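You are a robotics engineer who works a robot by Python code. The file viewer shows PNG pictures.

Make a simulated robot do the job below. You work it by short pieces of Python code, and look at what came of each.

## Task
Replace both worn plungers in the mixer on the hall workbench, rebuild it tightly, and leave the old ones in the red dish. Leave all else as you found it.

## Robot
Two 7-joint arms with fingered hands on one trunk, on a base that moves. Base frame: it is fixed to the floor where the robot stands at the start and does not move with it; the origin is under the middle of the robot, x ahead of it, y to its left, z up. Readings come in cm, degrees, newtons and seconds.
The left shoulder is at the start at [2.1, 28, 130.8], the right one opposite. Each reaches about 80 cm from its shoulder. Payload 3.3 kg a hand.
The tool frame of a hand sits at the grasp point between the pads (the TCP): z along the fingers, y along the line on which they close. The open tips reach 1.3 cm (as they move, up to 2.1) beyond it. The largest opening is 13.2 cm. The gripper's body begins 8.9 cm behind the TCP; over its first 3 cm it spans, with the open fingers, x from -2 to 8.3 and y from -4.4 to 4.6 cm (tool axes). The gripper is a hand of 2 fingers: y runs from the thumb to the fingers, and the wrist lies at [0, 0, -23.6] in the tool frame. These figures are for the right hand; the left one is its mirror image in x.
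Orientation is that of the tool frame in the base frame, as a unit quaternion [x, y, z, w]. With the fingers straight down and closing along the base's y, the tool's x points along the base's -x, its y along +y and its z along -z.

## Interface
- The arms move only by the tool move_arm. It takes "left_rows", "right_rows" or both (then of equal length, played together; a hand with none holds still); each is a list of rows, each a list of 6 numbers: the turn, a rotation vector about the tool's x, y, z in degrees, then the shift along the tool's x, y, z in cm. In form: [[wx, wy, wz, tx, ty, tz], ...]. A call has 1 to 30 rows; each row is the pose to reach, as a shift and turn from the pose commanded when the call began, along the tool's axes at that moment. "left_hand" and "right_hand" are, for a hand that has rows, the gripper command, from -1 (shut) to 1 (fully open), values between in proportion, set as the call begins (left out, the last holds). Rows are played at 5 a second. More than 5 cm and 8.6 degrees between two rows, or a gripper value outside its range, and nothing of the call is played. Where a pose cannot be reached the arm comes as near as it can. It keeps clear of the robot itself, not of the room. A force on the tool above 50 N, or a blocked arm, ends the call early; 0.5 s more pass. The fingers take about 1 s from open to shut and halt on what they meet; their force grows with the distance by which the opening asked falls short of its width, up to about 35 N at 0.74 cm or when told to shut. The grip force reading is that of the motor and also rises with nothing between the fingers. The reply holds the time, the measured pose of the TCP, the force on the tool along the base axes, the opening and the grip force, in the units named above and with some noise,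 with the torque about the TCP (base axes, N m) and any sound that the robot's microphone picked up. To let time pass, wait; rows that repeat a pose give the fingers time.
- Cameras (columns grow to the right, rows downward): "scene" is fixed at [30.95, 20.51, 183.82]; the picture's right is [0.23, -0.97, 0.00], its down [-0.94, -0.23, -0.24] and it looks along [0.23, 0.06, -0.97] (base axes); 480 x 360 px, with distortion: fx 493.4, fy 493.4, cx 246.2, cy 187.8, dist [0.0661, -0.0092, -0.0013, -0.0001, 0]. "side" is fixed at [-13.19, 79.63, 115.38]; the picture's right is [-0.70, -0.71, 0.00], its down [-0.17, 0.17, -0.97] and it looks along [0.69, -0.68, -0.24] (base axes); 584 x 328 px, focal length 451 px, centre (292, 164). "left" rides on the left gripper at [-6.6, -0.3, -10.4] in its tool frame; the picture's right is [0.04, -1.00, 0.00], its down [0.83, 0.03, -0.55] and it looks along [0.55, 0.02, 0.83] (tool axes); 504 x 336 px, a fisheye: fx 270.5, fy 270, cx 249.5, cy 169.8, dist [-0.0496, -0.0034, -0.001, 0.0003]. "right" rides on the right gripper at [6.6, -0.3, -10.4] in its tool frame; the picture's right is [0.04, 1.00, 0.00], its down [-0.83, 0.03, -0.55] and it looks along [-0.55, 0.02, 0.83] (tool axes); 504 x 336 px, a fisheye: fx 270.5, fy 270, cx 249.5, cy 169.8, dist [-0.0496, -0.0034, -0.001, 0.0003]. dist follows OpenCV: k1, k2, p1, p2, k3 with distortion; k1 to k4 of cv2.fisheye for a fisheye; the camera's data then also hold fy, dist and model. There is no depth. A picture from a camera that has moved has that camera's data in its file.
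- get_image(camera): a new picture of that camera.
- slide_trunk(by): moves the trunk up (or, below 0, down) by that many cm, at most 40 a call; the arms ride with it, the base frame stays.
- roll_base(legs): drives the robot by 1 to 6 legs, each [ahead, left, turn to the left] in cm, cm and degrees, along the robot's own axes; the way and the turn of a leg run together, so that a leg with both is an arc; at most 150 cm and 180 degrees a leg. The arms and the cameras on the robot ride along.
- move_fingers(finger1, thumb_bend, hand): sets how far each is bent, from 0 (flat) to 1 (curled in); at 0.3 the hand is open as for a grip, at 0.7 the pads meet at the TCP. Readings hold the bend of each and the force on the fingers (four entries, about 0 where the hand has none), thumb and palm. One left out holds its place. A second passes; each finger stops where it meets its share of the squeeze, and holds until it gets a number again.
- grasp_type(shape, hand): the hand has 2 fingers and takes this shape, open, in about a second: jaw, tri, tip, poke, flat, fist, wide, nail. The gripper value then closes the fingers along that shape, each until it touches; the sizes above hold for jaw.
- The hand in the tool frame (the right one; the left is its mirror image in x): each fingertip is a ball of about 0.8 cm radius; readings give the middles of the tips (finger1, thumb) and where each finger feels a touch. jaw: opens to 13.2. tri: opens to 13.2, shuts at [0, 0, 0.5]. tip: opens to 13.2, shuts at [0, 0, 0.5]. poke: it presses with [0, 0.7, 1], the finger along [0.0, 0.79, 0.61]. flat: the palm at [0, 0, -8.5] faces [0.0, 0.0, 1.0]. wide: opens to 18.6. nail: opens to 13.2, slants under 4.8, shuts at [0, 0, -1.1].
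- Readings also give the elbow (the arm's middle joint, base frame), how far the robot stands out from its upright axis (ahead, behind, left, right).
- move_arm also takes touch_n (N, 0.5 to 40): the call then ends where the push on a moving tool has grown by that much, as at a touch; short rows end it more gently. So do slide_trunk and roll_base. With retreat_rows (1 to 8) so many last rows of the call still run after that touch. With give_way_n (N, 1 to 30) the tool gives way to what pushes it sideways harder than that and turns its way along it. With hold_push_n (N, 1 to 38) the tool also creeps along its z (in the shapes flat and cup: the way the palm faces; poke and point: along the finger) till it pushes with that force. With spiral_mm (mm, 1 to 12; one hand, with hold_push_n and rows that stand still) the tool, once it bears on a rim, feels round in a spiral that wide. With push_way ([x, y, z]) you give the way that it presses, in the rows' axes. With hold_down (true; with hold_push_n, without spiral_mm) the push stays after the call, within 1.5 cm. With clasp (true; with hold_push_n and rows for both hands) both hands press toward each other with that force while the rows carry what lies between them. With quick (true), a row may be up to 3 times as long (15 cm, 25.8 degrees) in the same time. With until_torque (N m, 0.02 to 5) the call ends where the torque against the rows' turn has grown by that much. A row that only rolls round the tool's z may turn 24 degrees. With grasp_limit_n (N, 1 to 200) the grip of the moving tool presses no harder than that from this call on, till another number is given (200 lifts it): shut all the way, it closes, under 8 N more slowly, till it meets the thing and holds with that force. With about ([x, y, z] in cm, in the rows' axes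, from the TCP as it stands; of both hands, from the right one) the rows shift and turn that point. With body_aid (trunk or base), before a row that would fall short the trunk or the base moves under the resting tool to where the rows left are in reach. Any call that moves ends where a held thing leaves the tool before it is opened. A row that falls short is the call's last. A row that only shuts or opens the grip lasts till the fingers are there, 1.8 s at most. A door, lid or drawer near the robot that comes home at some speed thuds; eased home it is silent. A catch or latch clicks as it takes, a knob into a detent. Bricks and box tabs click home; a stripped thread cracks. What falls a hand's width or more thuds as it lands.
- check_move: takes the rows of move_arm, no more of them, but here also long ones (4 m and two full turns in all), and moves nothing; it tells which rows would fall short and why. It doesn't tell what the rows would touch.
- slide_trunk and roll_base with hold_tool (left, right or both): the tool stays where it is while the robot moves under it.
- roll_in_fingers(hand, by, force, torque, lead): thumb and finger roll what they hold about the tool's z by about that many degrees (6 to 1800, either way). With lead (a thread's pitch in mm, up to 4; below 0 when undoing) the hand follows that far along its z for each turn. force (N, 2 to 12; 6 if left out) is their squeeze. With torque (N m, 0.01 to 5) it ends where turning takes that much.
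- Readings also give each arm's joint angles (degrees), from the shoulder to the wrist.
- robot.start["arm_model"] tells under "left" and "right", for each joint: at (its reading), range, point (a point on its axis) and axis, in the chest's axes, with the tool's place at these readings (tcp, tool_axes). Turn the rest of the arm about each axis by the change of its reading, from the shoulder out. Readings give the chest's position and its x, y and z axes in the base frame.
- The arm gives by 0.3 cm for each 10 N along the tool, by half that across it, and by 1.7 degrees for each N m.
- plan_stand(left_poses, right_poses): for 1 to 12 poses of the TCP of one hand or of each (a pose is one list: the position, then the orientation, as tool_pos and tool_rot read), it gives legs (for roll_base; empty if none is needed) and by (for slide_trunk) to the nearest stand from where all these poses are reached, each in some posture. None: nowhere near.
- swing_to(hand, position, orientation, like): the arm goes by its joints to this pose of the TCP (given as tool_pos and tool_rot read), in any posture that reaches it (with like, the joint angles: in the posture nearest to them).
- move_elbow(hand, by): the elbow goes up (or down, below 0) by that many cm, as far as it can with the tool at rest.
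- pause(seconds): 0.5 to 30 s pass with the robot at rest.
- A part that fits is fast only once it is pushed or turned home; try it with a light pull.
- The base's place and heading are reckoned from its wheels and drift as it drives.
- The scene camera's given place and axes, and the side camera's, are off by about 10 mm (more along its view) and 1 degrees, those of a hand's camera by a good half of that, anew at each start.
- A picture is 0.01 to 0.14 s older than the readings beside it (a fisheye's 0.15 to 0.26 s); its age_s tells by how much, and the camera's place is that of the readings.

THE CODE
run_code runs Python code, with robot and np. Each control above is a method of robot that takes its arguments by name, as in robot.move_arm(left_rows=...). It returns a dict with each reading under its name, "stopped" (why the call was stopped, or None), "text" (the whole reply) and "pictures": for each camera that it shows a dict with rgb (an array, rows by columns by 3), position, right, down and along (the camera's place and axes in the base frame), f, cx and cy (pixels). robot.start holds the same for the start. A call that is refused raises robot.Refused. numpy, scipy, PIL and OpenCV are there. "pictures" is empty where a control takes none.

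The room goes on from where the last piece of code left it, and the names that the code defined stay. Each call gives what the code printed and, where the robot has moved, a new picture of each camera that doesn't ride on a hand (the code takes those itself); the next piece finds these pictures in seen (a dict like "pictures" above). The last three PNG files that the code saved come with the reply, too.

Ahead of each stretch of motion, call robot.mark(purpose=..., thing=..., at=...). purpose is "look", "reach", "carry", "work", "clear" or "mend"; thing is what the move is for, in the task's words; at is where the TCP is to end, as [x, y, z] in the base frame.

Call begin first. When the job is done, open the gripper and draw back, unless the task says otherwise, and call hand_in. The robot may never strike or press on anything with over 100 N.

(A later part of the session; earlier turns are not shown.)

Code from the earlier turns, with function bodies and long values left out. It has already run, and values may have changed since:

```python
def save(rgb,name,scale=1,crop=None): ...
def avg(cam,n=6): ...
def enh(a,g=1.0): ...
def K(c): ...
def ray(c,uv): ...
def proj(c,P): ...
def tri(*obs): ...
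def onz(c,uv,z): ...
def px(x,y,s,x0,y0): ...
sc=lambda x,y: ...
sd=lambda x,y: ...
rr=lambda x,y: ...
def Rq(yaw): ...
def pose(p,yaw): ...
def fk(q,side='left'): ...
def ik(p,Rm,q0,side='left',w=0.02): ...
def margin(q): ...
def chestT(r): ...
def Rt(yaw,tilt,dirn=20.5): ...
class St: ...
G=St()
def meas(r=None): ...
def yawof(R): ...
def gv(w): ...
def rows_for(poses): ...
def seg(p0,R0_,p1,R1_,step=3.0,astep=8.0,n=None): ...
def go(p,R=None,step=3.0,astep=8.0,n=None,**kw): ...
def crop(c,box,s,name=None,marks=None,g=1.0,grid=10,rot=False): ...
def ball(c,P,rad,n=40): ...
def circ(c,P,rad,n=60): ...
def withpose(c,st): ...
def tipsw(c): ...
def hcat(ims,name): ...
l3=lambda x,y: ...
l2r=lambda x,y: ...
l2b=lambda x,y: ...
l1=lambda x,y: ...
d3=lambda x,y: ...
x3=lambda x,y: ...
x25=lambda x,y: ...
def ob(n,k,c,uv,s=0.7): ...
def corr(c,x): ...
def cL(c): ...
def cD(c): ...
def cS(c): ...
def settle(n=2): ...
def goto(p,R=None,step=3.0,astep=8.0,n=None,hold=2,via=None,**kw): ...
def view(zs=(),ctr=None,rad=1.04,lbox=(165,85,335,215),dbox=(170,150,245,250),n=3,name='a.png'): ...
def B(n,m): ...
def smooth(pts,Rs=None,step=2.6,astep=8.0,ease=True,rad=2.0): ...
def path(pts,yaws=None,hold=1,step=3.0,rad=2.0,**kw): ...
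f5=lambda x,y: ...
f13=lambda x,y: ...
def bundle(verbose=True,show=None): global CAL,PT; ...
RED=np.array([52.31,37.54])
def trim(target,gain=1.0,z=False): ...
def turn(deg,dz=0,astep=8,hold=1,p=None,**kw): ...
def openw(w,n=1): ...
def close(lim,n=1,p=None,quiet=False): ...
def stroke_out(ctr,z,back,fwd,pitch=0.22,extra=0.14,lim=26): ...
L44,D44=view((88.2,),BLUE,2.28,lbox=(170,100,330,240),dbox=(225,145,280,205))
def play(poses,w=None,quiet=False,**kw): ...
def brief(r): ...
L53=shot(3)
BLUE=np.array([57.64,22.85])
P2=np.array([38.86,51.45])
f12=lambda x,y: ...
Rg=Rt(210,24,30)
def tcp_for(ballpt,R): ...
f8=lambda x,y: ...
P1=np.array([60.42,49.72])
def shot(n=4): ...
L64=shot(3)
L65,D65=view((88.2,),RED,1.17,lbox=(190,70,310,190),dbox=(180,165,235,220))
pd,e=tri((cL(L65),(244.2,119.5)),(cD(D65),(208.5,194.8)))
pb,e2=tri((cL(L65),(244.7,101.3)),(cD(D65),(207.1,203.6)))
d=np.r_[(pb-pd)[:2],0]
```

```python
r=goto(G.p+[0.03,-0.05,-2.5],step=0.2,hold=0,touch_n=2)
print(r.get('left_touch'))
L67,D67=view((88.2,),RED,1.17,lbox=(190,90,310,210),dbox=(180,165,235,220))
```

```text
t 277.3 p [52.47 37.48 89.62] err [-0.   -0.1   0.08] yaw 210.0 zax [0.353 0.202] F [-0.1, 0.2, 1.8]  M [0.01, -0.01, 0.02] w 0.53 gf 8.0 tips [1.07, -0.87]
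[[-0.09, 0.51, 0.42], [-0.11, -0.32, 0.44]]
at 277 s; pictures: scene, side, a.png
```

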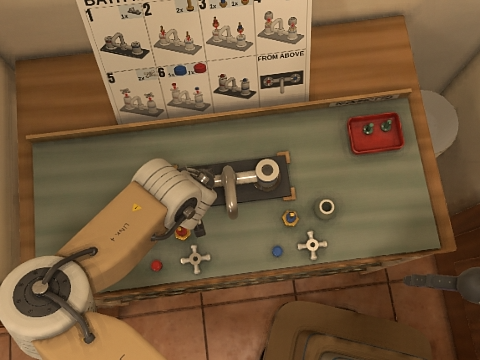

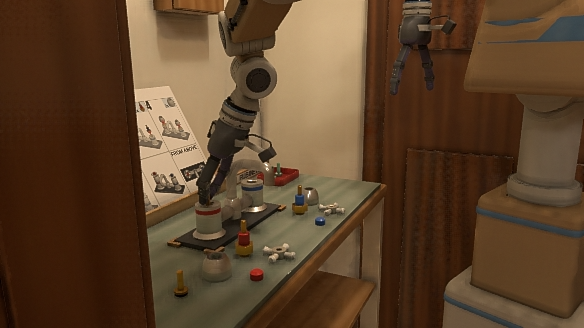

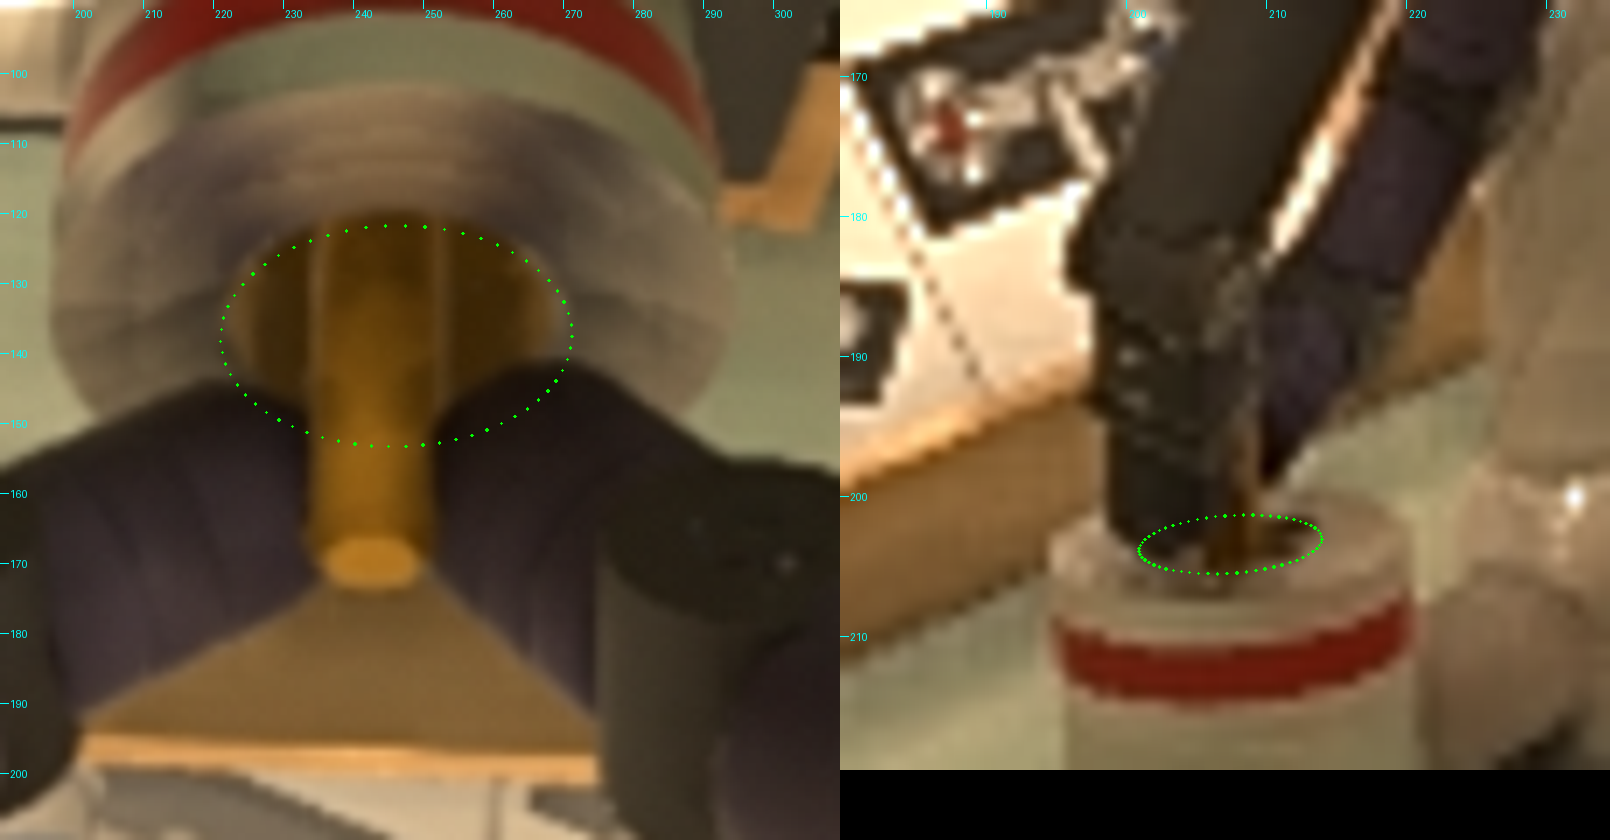

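```python
robot.mark(purpose='clear',thing='first new plunger',at=(G.p+[0,0,3]).round(1).tolist())
r=play([(G.p+[0,0,.12],G.R)]*2,w=1.9,quiet=True)
r=goto(G.p+[0,0,2.4],step=0.8,hold=0,quiet=True)
robot.mark(purpose='reach',thing='second new plunger',at=[*P2,84.7])
r=path([[50,40,94.5],[*P2,93.5],[*P2,90.5]],[Rt(197,19,30),Rq(152),Rq(150)],hold=0,step=2.5,quiet=True)
r=goto([*P2,87.3],step=0.8,hold=4)
L68,D68=view((84.75,),P2,.42,lbox=(190,90,310,210),dbox=(150,180,240,305))
```

```text
t 283.5 p [38.78 51.4  87.36] err [-0.08 -0.05  0.06] yaw 150.2 zax [-0.003 -0.003] F [0.0, 1.3, 0.1] [-0.09, 0.01, -0.05] M [0.0, 0.03, 0.01] w 1.97 gf 0.1 tips [1.69, -1.83]
at 284 s; pictures: scene, side, a.png
```

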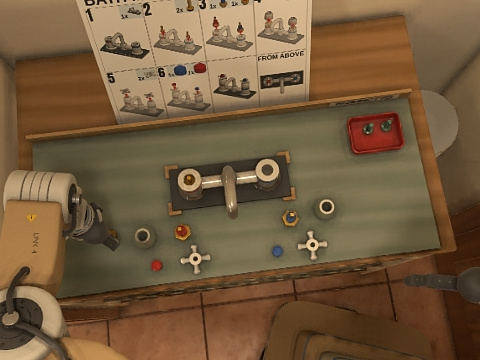

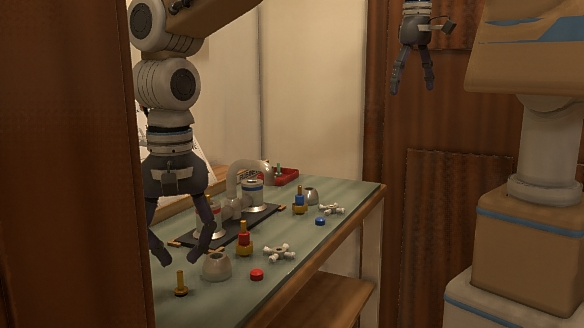

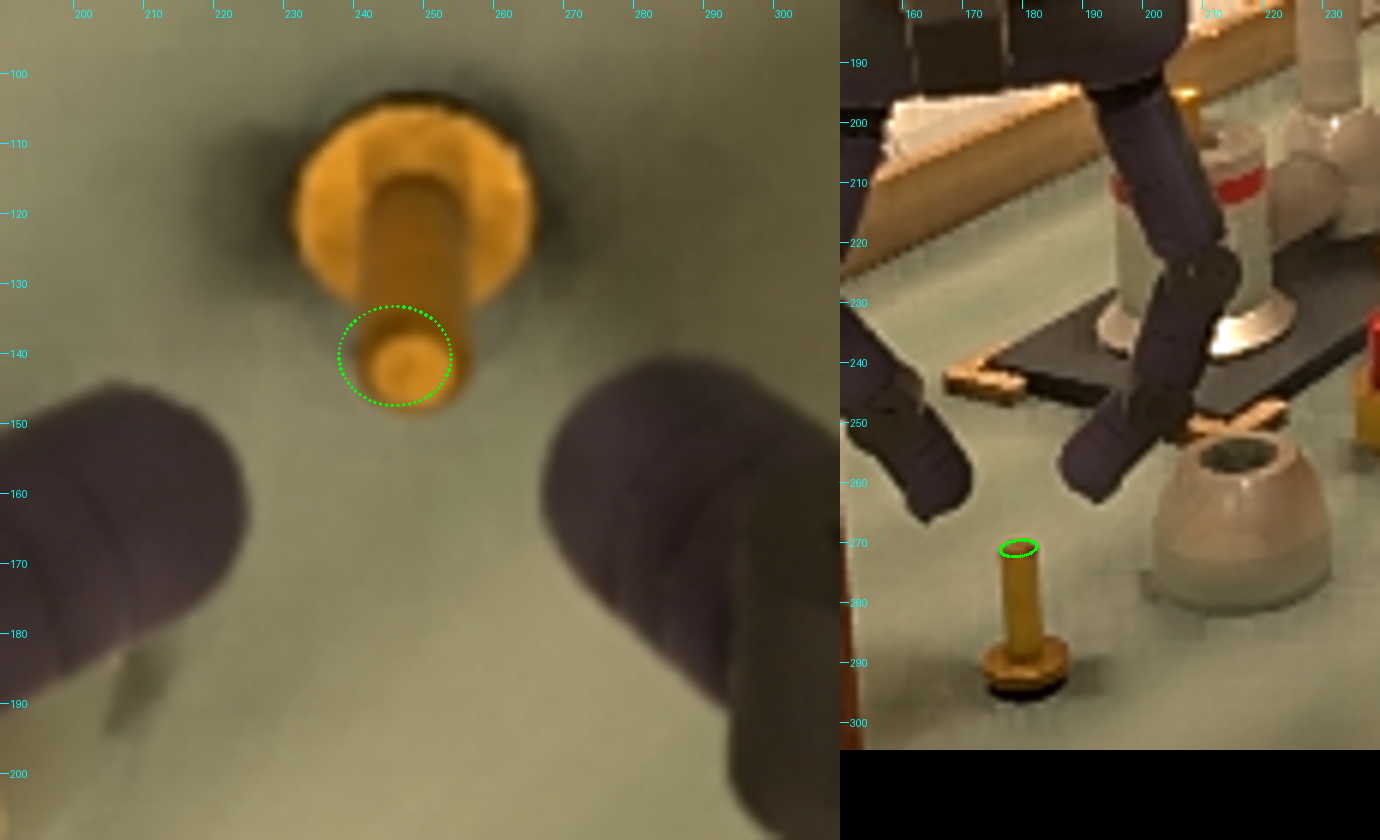

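```python
def rel(c0,uv,z):
    """xy of a seen point minus xy of the hand at that picture"""
    return onz(cL(c0),uv,z)[:2]-c0['tbest'][:2]
d=(rel(L68,(248.3,141.8),84.8)+rel(L68,(248.7,119.8),82.0))/2;print(d,rel(L68,(248.3,141.8),84.8))
r=goto([*(G.p[:2]+d),84.75],step=0.6,hold=3)
L69=shot(3);c=cL(L69)
crop(c,(190,90,310,210),7,'a.png',[(circ(c,[*L69['tbest'][:2],84.8],.42),(255,0,0)),(circ(c,[*L69['tbest'][:2],82.0],1.0),(255,0,0))],g=1.2)
```

```text
[0.15414257 0.11870865] [0.18914257 0.09370865]
t 285.2 p [38.83 51.43 84.91] err [-0.18 -0.14  0.16] yaw 150.2 zax [-0.005 -0.005] F [0.2, 0.7, 0.4] [0.17, 0.03, -0.11] M [0.01, -0.01, 0.01] w 1.97 gf 0.0 tips [1.69, -1.83]
at 285 s; pictures: scene, side, a.png
```

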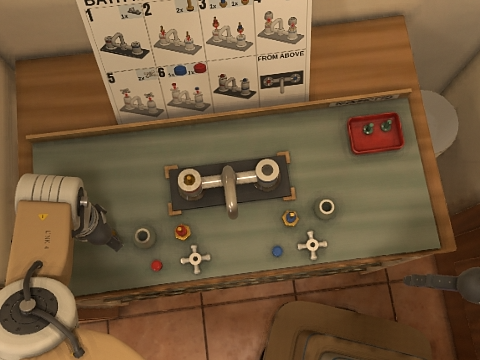

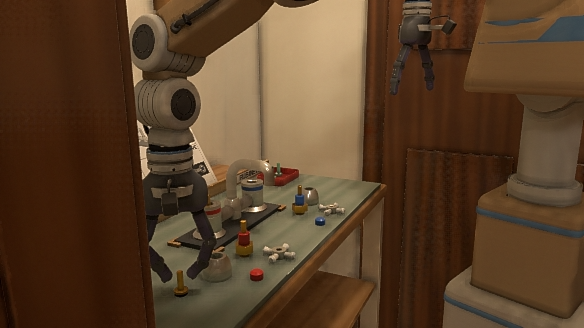

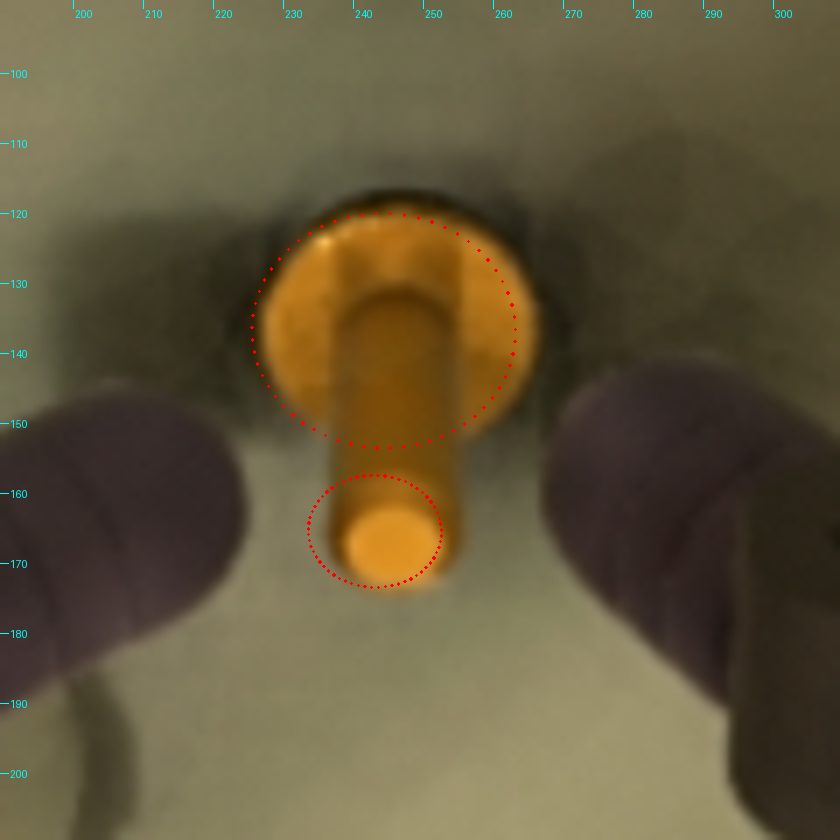

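```python
r=close(8,n=4,p=G.p+[0,0,-.05])
L70=shot(2)
robot.mark(purpose='carry',thing='second new plunger',at=[*BLUE,89.7])
r=goto(G.p+[0,0,2],step=1,hold=0,quiet=True)
r=path([[*P2+[1,-1],92],[49,36,100],[*BLUE+[-.5,1],100],[*BLUE,95.5]],hold=0,step=2.8,rad=2.5,quiet=True)
r=goto([*BLUE,92.4],step=0.8,hold=4)
L71,D71=view((88.2,),BLUE,1.17,lbox=(190,80,310,200),dbox=(225,150,280,200))
```

```text
t 287.0 p [38.83 51.55 84.87] err [-0.18 -0.02  0.17] yaw 150.2 zax [-0.003 -0.003] F [-0.3, -0.3, -0.1] [0.27, 0.13, 0.24] M [-0.03, -0.01, -0.02] w 0.67 gf 8.5 tips [1.08, -0.99]
t 293.3 p [57.75 22.78 92.78] err [ 0.11 -0.07  0.38] yaw 150.2 zax [ 0. -0.] F [0.9, -0.8, -0.5] [-0.07, 0.07, -0.43] M [0.0, 0.02, 0.03] w 0.67 gf 8.1 tips [1.08, -0.99]
at 293 s; pictures: scene, side, a.png
```

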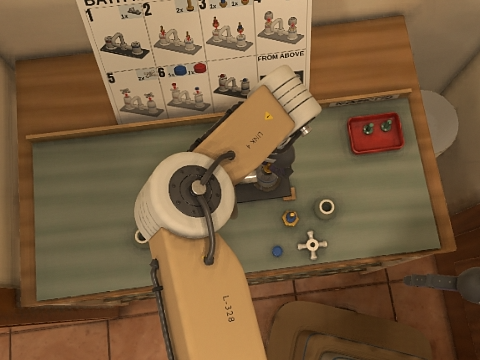

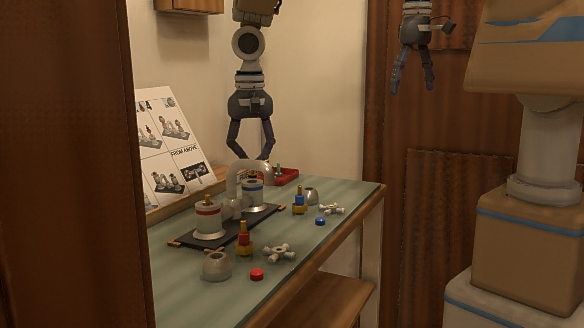

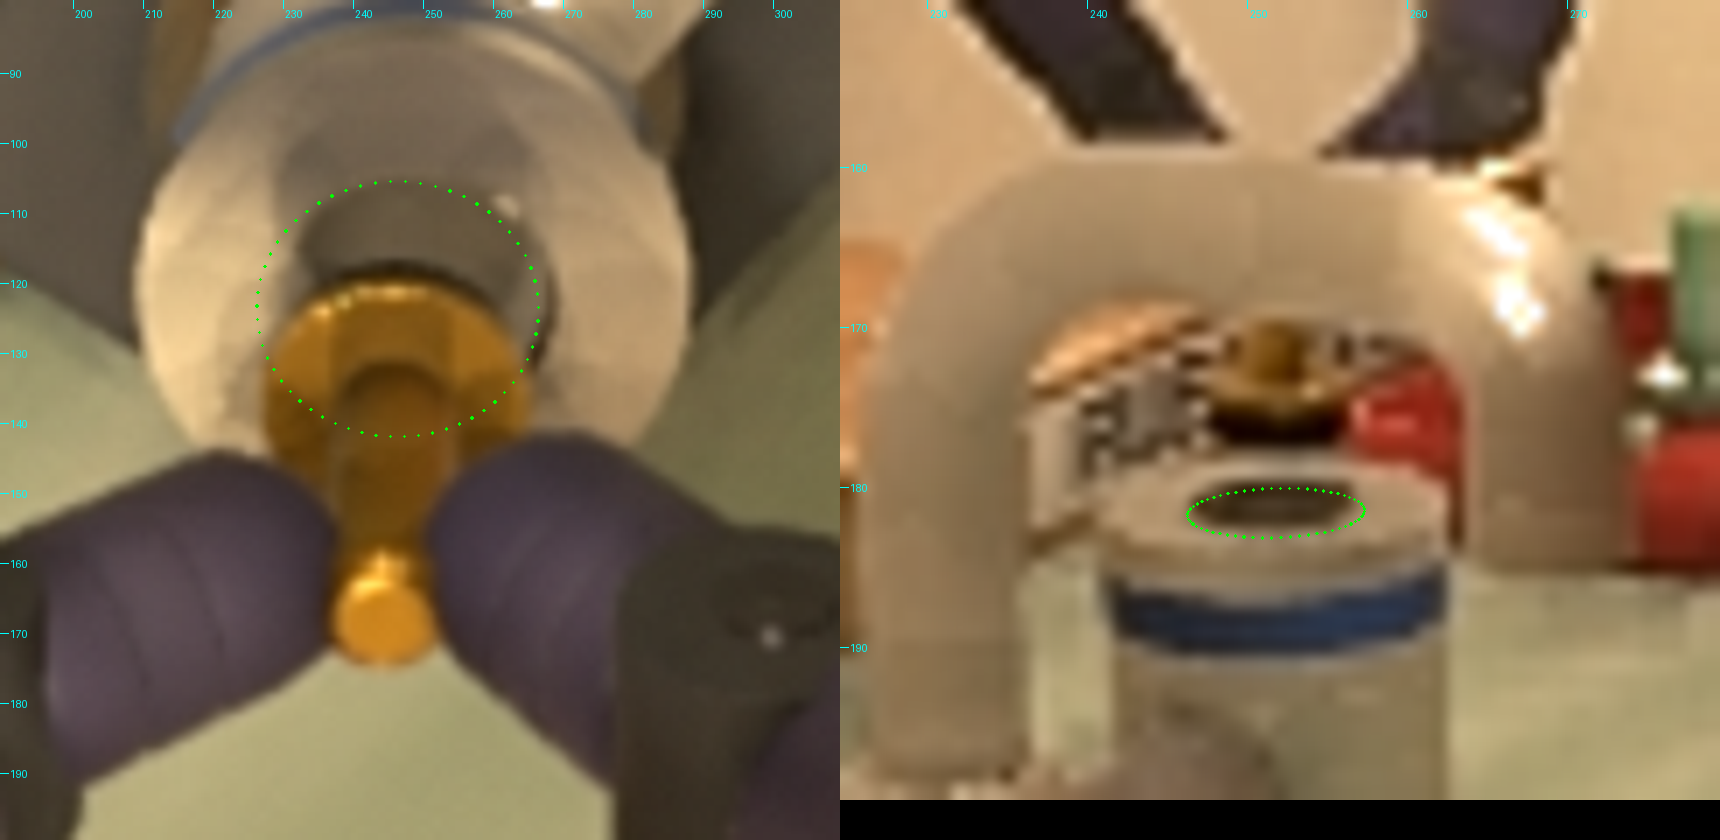

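```python
pd,e=tri((cL(L71),(246.3,137)),(cD(D71),(251.8,172.6)));pb,e2=tri((cL(L71),(248.6,124.3)),(cD(D71),(251.5,181.1)))
print(pd,e,pb,e2, onz(cL(L71),(248.6,124.3),88.2))
d=np.r_[(pb-pd)[:2],0];print(d)
G.p=G.p+[0,0,.15]
if np.linalg.norm(d)<0.35:
    r=goto(G.p+d+[0,0,-2.95],via=[(G.p+d+[0,0,-.4],None,.25)],step=0.2,hold=0,touch_n=2)
    print(r.get('left_touch'))
L72,D72=view((88.2,),BLUE,1.17,lbox=(190,90,310,210),dbox=(225,150,280,200))
```

```text
[57.48 22.94 90.22] [0.03, 0.03] [57.64 22.96 88.33] [0.03, 0.03] [57.71 22.96 88.2 ]
[0.16 0.02 0.  ]
t 295.2 p [57.91 22.74 91.62] err [ 0.11 -0.13  0.  ] yaw 150.2 zax [ 0. -0.] F [0.0, 0.5, 0.7]  M [0.05, 0.01, 0.02] w 0.67 gf 7.9 tips [1.13, -0.99]
   >> stopped in row 7 (left hand): the force on the tool changed by as much as was asked; the commanded pose now lies on the row's line, as far along as the tool got
[[-0.02, 0.54, 0.44], [-0.07, -0.39, 0.47]]
at 295 s; pictures: scene, side, a.png
```

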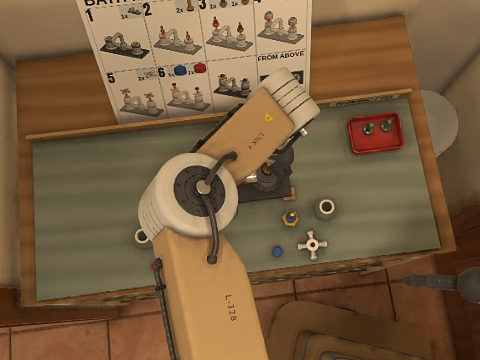

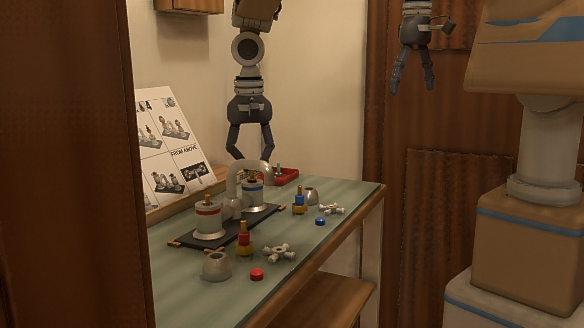

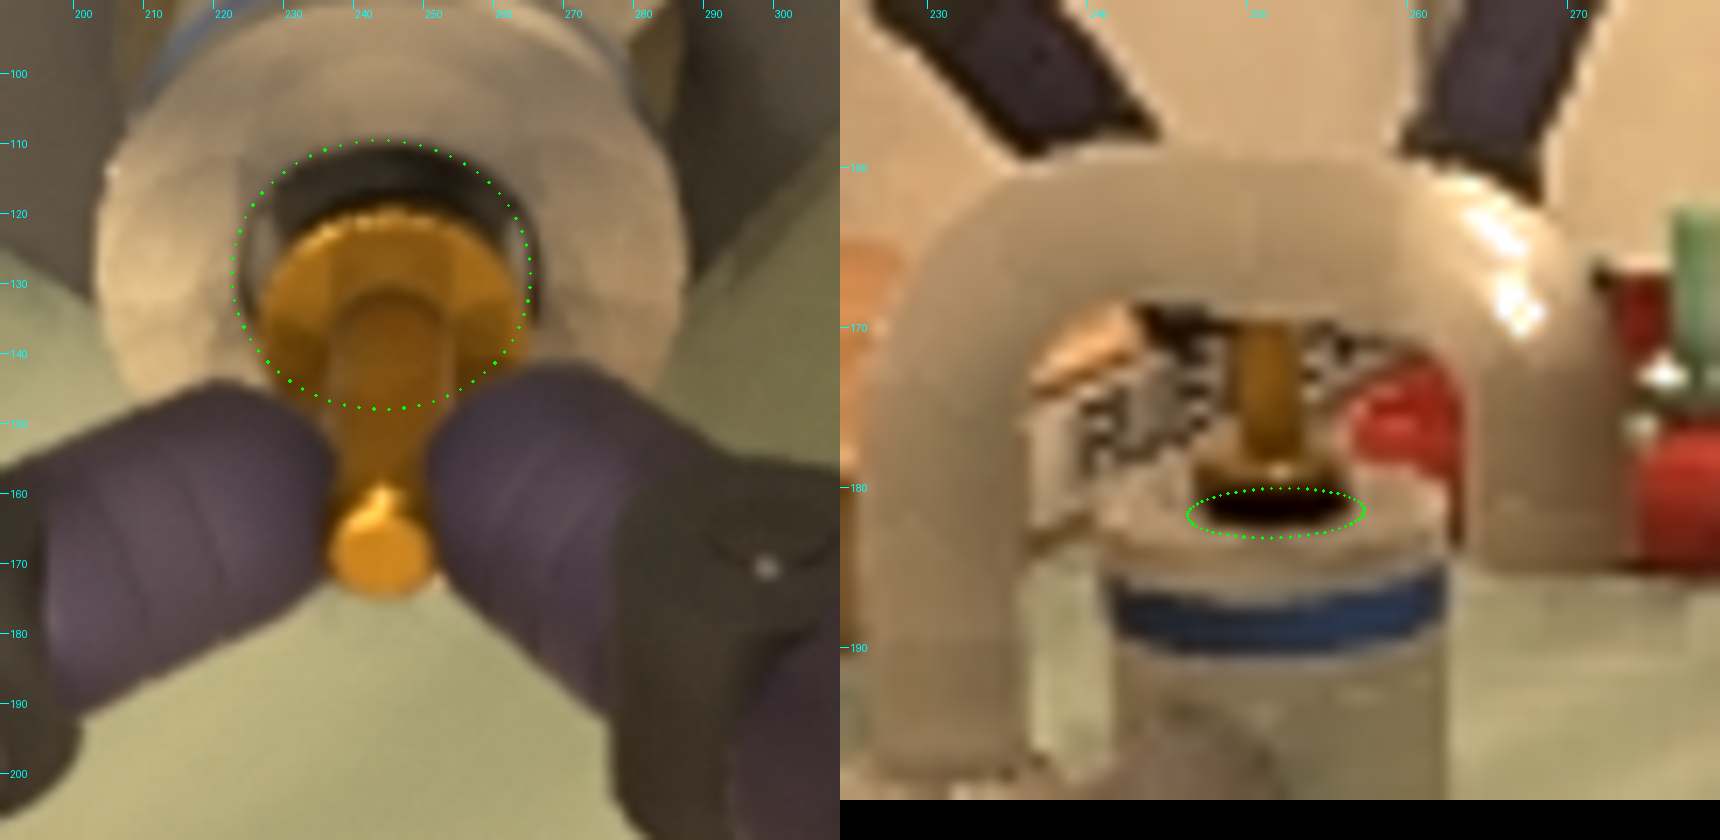

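```python
c=cL(L72)
a=onz(c,(245.6,137.2),88.95);b=onz(c,(245.3,130.0),88.2);print(a,b,b-a)
print('near edges',onz(c,(245.5,117),88.2)-onz(c,(245.5,110.6),88.2))
d=np.r_[(b-a)[:2],0];d=d*min(1,0.25/np.linalg.norm(d))
r=goto(G.p+d+[0,0,-2.05],via=[(G.p+d*.5+[0,0,.12],None,.3),(G.p+d+[0,0,.05],None,.3)],step=0.2,hold=0,touch_n=2)
L73,D73=view((88.2,),BLUE,1.17,lbox=(190,90,310,210),dbox=(225,150,280,200))
```

```text
[57.78 22.88 88.95] [57.71 22.89 88.2 ] [-0.07  0.01 -0.75]
near edges [ 0.31 -0.21  0.  ]
t 298.5 p [57.72 22.83 89.79] err [-0.01 -0.05  0.  ] yaw 150.2 zax [ 0. -0.] F [-0.9, 0.5, -0.3]  M [-0.01, 0.05, 0.0] w 0.67 gf 8.0 tips [1.13, -0.99]
   >> stopped in row 13 (left hand): the force on the tool changed by as much as was asked; the commanded pose now lies on the row's line, as far along as the tool got
at 298 s; pictures: scene, side, a.png
```

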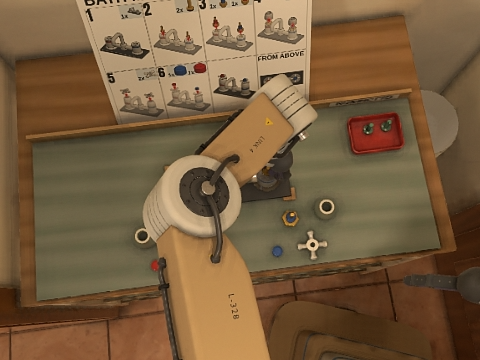

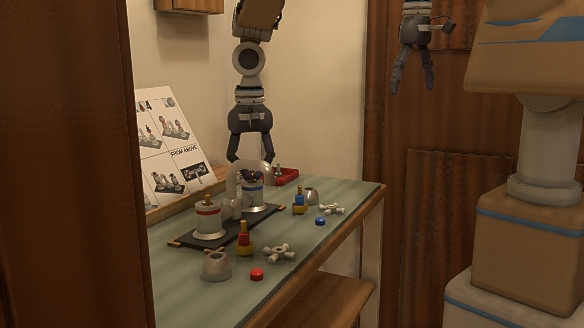

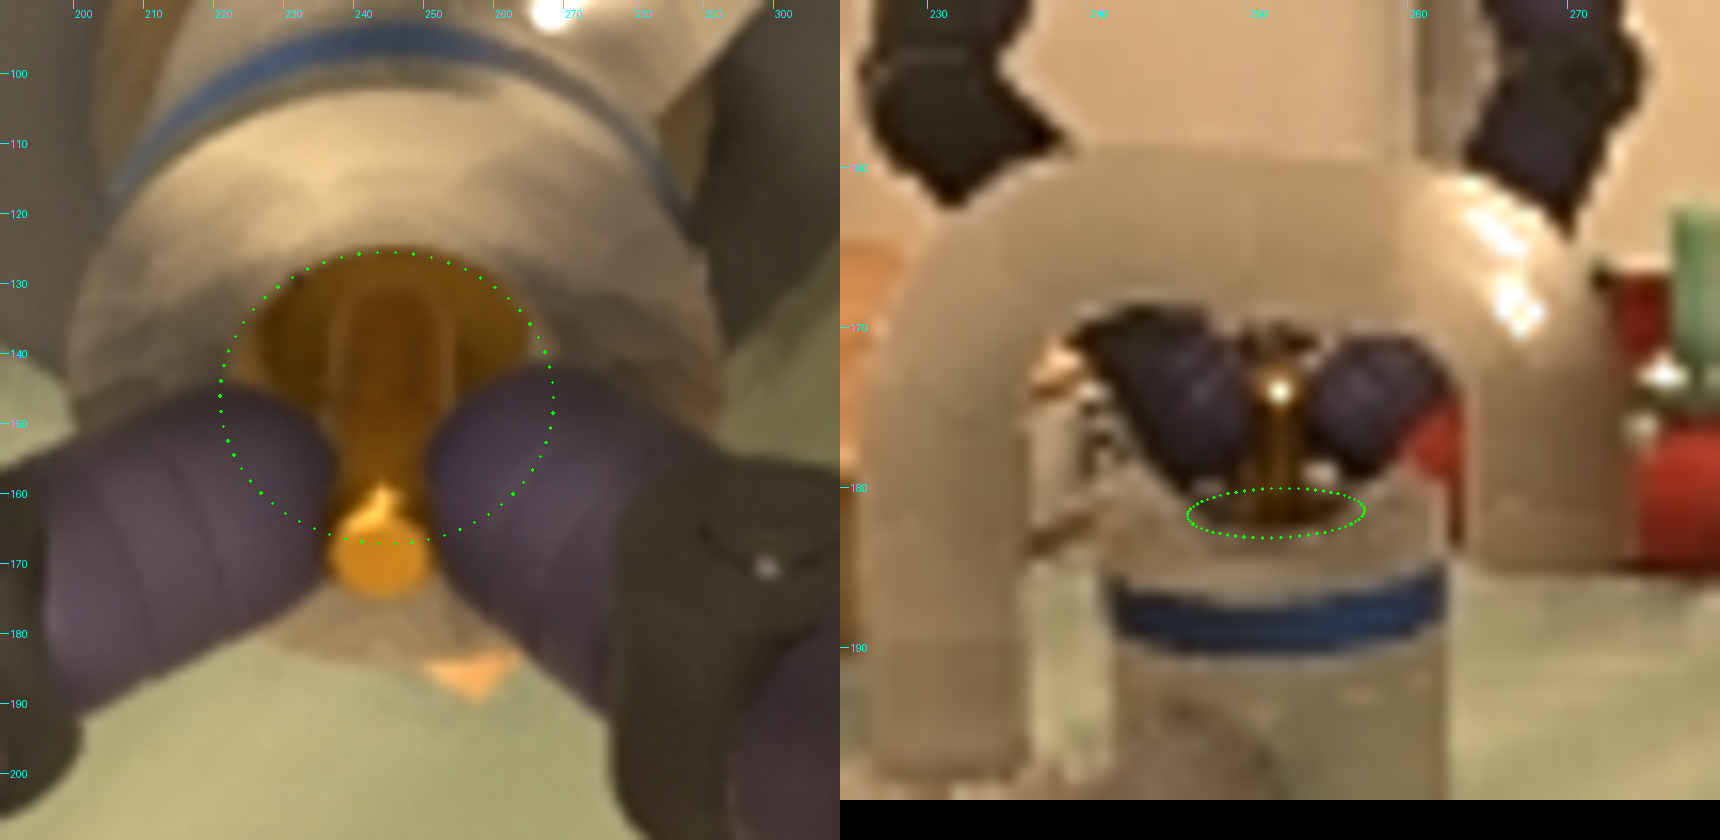

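```python
BLUE=np.array([57.70,22.88])
c=cL(L53);hb=onz(c,(245.5,158.7),83.4)[:2];print('blue head',hb,onz(c,(244,226),87.55))
robot.mark(purpose='clear',thing='second new plunger',at=[*BLUE,92.5])
r=play([(G.p+[0,0,.1],G.R)]*2,w=2.0,quiet=True)
r=goto(G.p+[0,0,2.2],step=0.8,hold=0,quiet=True)
L74=shot(2)
robot.mark(purpose='reach',thing='blue valve head',at=[*hb,83.5])
r=path([[*(BLUE*.7+hb*.3),94],[*hb,93.5],[*hb,90]],[180,235,246.8],hold=0,step=2.5,w=4.6,quiet=True)
r=goto([*hb,85.5],step=1.1,hold=3)
L75,D75=view((83.4,),hb,1.65,lbox=(170,80,330,240),dbox=(235,150,335,235))
```

```text
blue head [50.01 16.31] [50.01 16.31 87.55]
t 305.4 p [49.96 16.21 85.59] err [-0.05 -0.1   0.09] yaw 246.8 zax [-0.003  0.001] F [-0.1, -0.3, 0.0] [-0.26, 0.4, -0.4] M [0.0, -0.01, 0.01] w 4.63 gf 0.0 tips [3.1, -3.1]
at 305 s; pictures: scene, side, a.png
```

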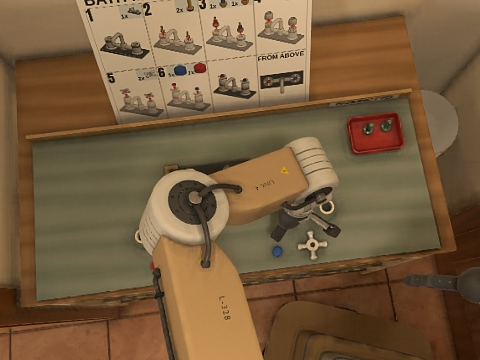

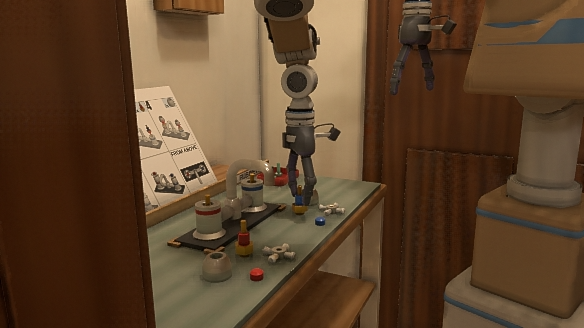

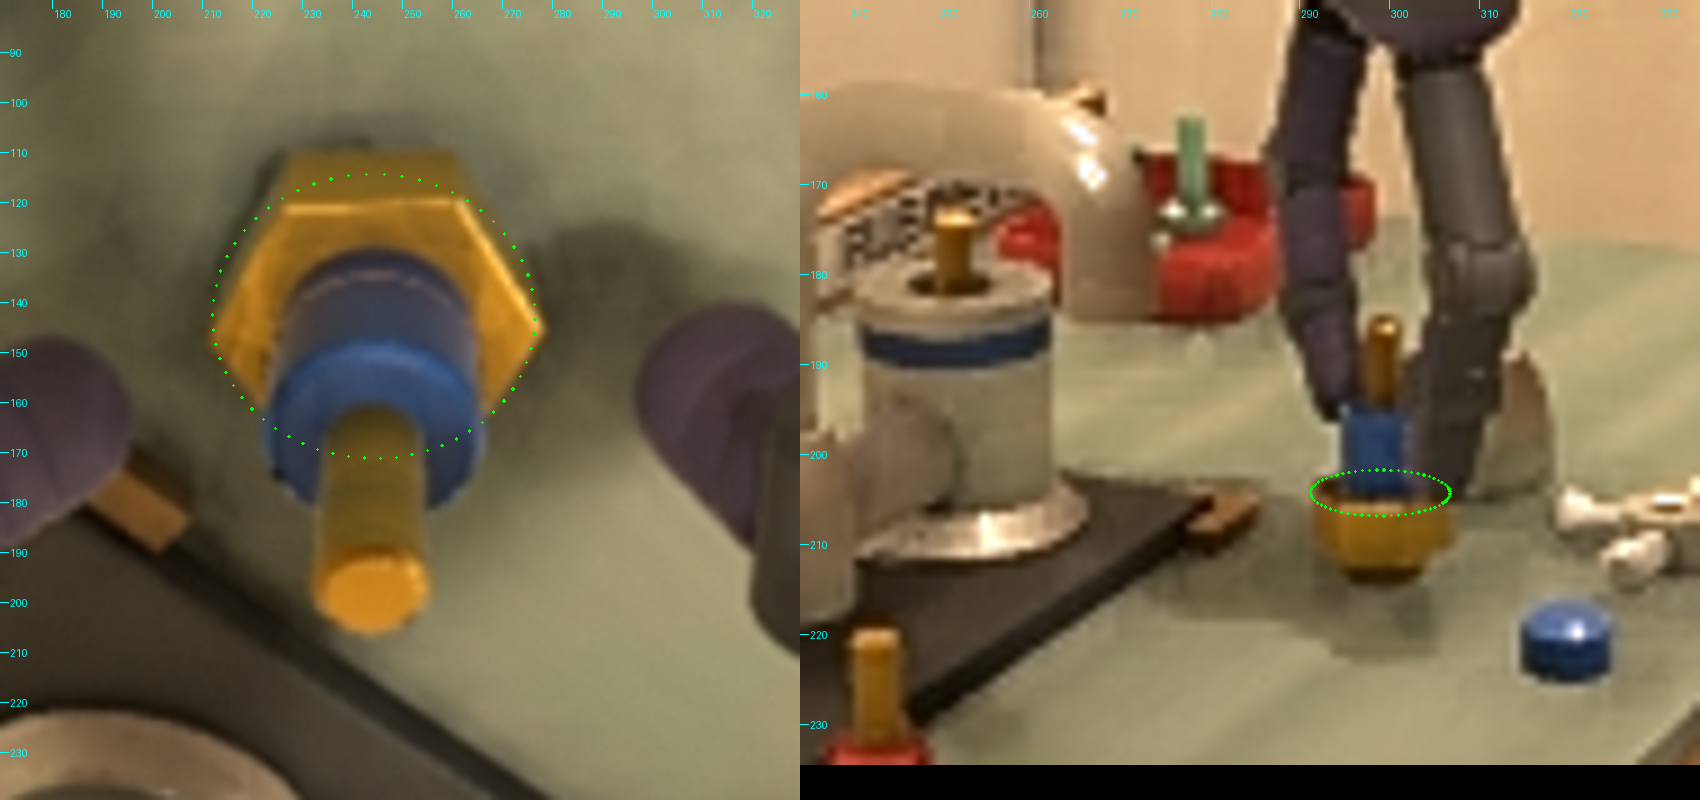

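```python
d=(rel(L75,(245,145.8),83.4)+rel(L75,(243.7,198),87.55))/2;print(d,rel(L75,(245,145.8),83.4))
r=goto([*(G.p[:2]+d),83.42],step=0.7,hold=2,w=4.0)
L76=shot(2)
r=close(22,n=6)
L77=shot(2)
hcat([crop(L76,(170,100,330,250),5),crop(L77,(170,100,330,250),5)],'b.png')
robot.mark(purpose='carry',thing='blue valve head',at=[*BLUE,90.4])
r=goto(G.p+[0,0,1.5],step=.75,hold=0,quiet=True)
r=path([[*hb,91],[*(hb*.4+BLUE*.6),95.5],[*BLUE,95.5]],[262,295,315],hold=0,step=2.5,quiet=True)
r=goto([*BLUE,92.75],step=0.7,hold=4)
L78,D78=view((88.2,),BLUE,1.15,lbox=(170,80,330,240),dbox=(225,140,280,195))
```

```text
[0.04472889 0.14301731] [0.03472889 0.12801731]
t 306.5 p [49.98 16.3  83.51] err [-0.07 -0.15  0.09] yaw 246.8 zax [-0.003  0.001] F [0.7, 0.7, -0.6] [0.0, 0.06, -0.31] M [-0.01, 0.03, 0.02] w 3.93 gf 0.1 tips [2.81, -2.8]
t 308.5 p [49.95 16.18 83.51] err [-0.1  -0.27  0.09] yaw 246.8 zax [-0.003  0.001] F [0.4, -0.1, 0.5] [0.07, 0.13, 0.18] M [-0.01, 0.01, -0.02] w 2.96 gf 21.8 tips [2.28, -2.17]
t 313.7 p [57.89 22.83 92.79] err [ 0.19 -0.05  0.04] yaw 315.2 zax [-0.003 -0.001] F [-0.6, -0.1, -1.3] [0.29, 0.1, -1.34] M [-0.02, 0.02, -0.01] w 2.97 gf 22.2 tips [2.28, -2.17]
at 314 s; pictures: scene, side, b.png, a.png
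```

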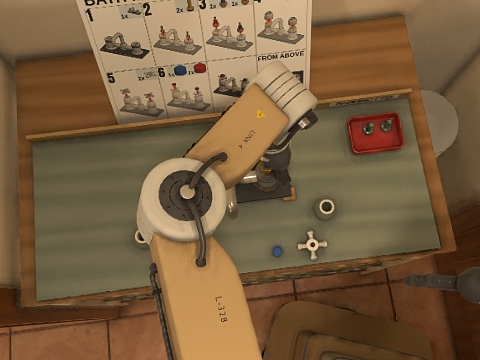

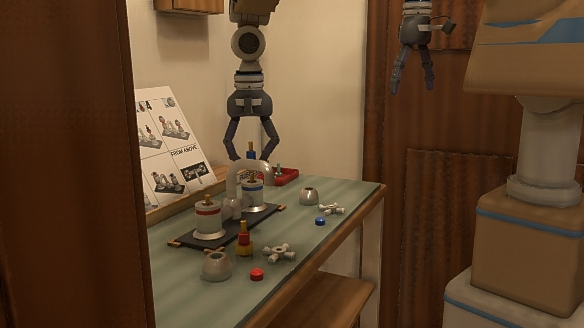

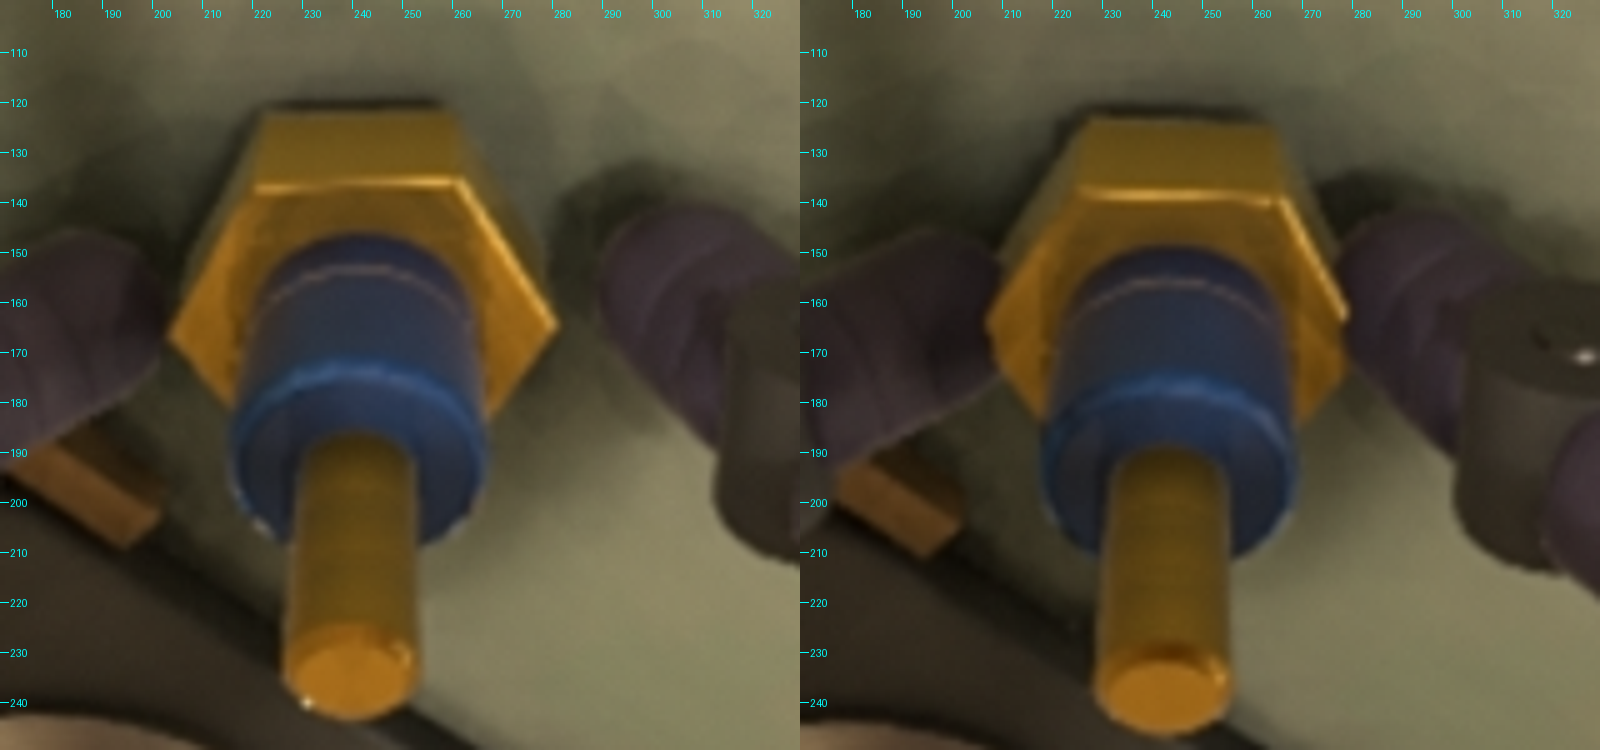

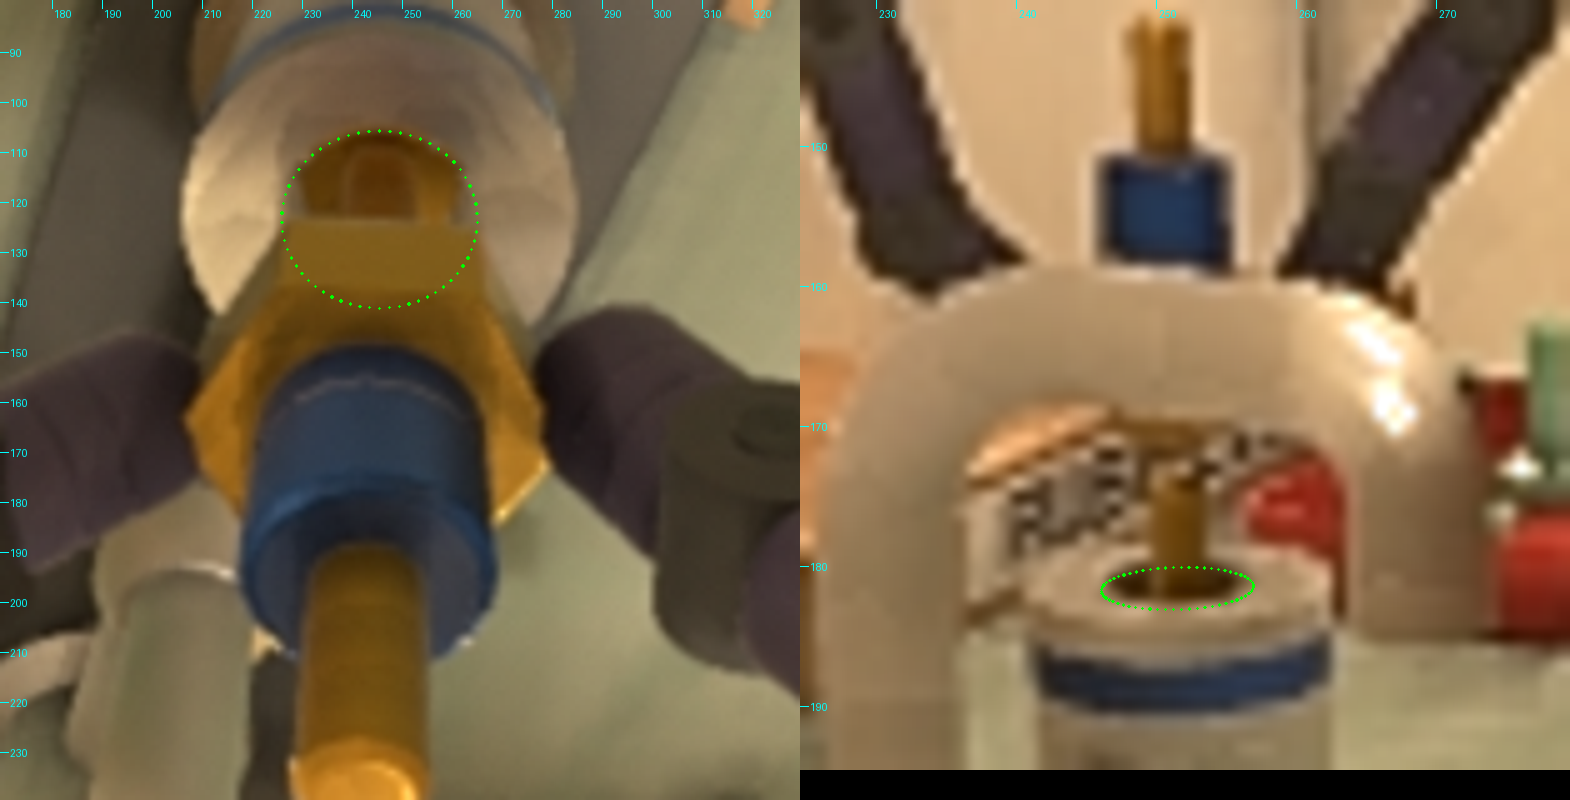

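```python
c=cL(L78);zt=L78['tbest'][2];print(L78['tbest'])
h1=onz(c,(243.3,167),zt-0.08);h2=onz(c,(242,238.7),zt+4.07);b=onz(c,(245.6,124),88.2)
print(h1,h2,b)
print('tri sleeve top',tri((c,(243.2,194.5)),(cD(D78),(250.6,150.9))),'spindle',tri((c,(242,238.7)),(cD(D78),(250.2,141.3))),'bore',tri((c,(245.6,124)),(cD(D78),(251.5,181.1))))
# reference: same features while the head was still screwed in
c2=cL(L44);z2=L44['tp'][2]
print('ref',onz(c2,(245,164.5),89.62),onz(c2,(243.3,232),93.75),onz(c2,(246.3,146),88.2))
crop(c,(190,80,310,260),6,'a.png',[circ(c,[*b[:2],88.2],1.15),circ(c,[*b[:2],88.2],2.3),(circ(c,[*b[:2],zt-.08],1.68),(255,0,0)),(circ(c,[*b[:2],zt+2.0],1.0),(255,255,0)),(circ(c,[*b[:2],zt+4.05],.42),(255,0,0))],g=1.4)
```

```text
[57.71977549 22.90071118 92.75659038]
[57.67 23.   92.68] [57.59 23.07 96.83] [57.7  22.88 88.2 ]
tri sleeve top (array([57.76, 22.85, 94.84]), [0.0, 0.0]) spindle (array([57.65, 22.99, 96.92]), [0.01, 0.01]) bore (array([57.72, 22.85, 88.29]), [0.0, 0.0])
ref [57.62 22.97 89.62] [57.56 22.97 93.75] [57.79 22.89 88.2 ]
at 314 s; pictures: a.png
```

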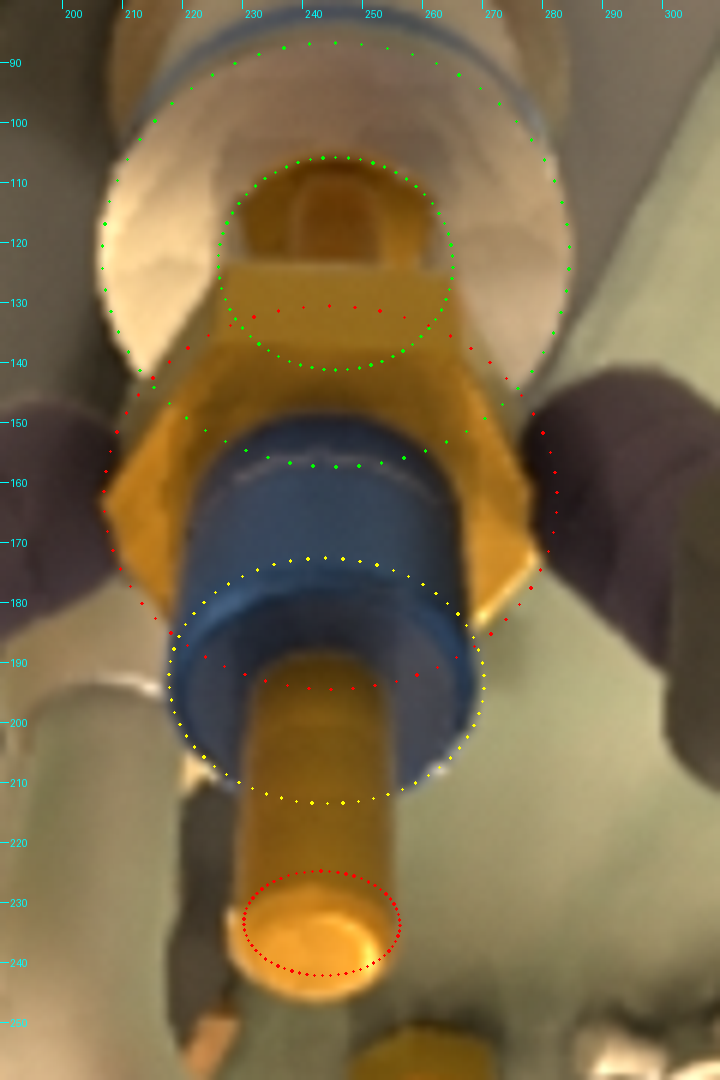

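```python
r=goto(G.p+[-.06,0,-2.75],via=[(G.p+[-.06,0,-.3],None,.3)],step=0.17,hold=0,touch_n=3)
L79,D79=view((88.2,),BLUE,1.15,lbox=(170,80,330,250),dbox=(225,140,280,195))
```

```text
t 317.9 p [57.61 22.78 90.16] err [-0.03 -0.1   0.  ] yaw 315.2 zax [-0.002  0.001] F [-0.6, 0.1, 0.4]  M [0.03, -0.04, 0.01] w 2.96 gf 22.1 tips [2.2, -2.17]
   >> stopped in row 17 (left hand): the force on the tool changed by as much as was asked; the commanded pose now lies on the row's line, as far along as the tool got
at 318 s; pictures: scene, side, a.png
```

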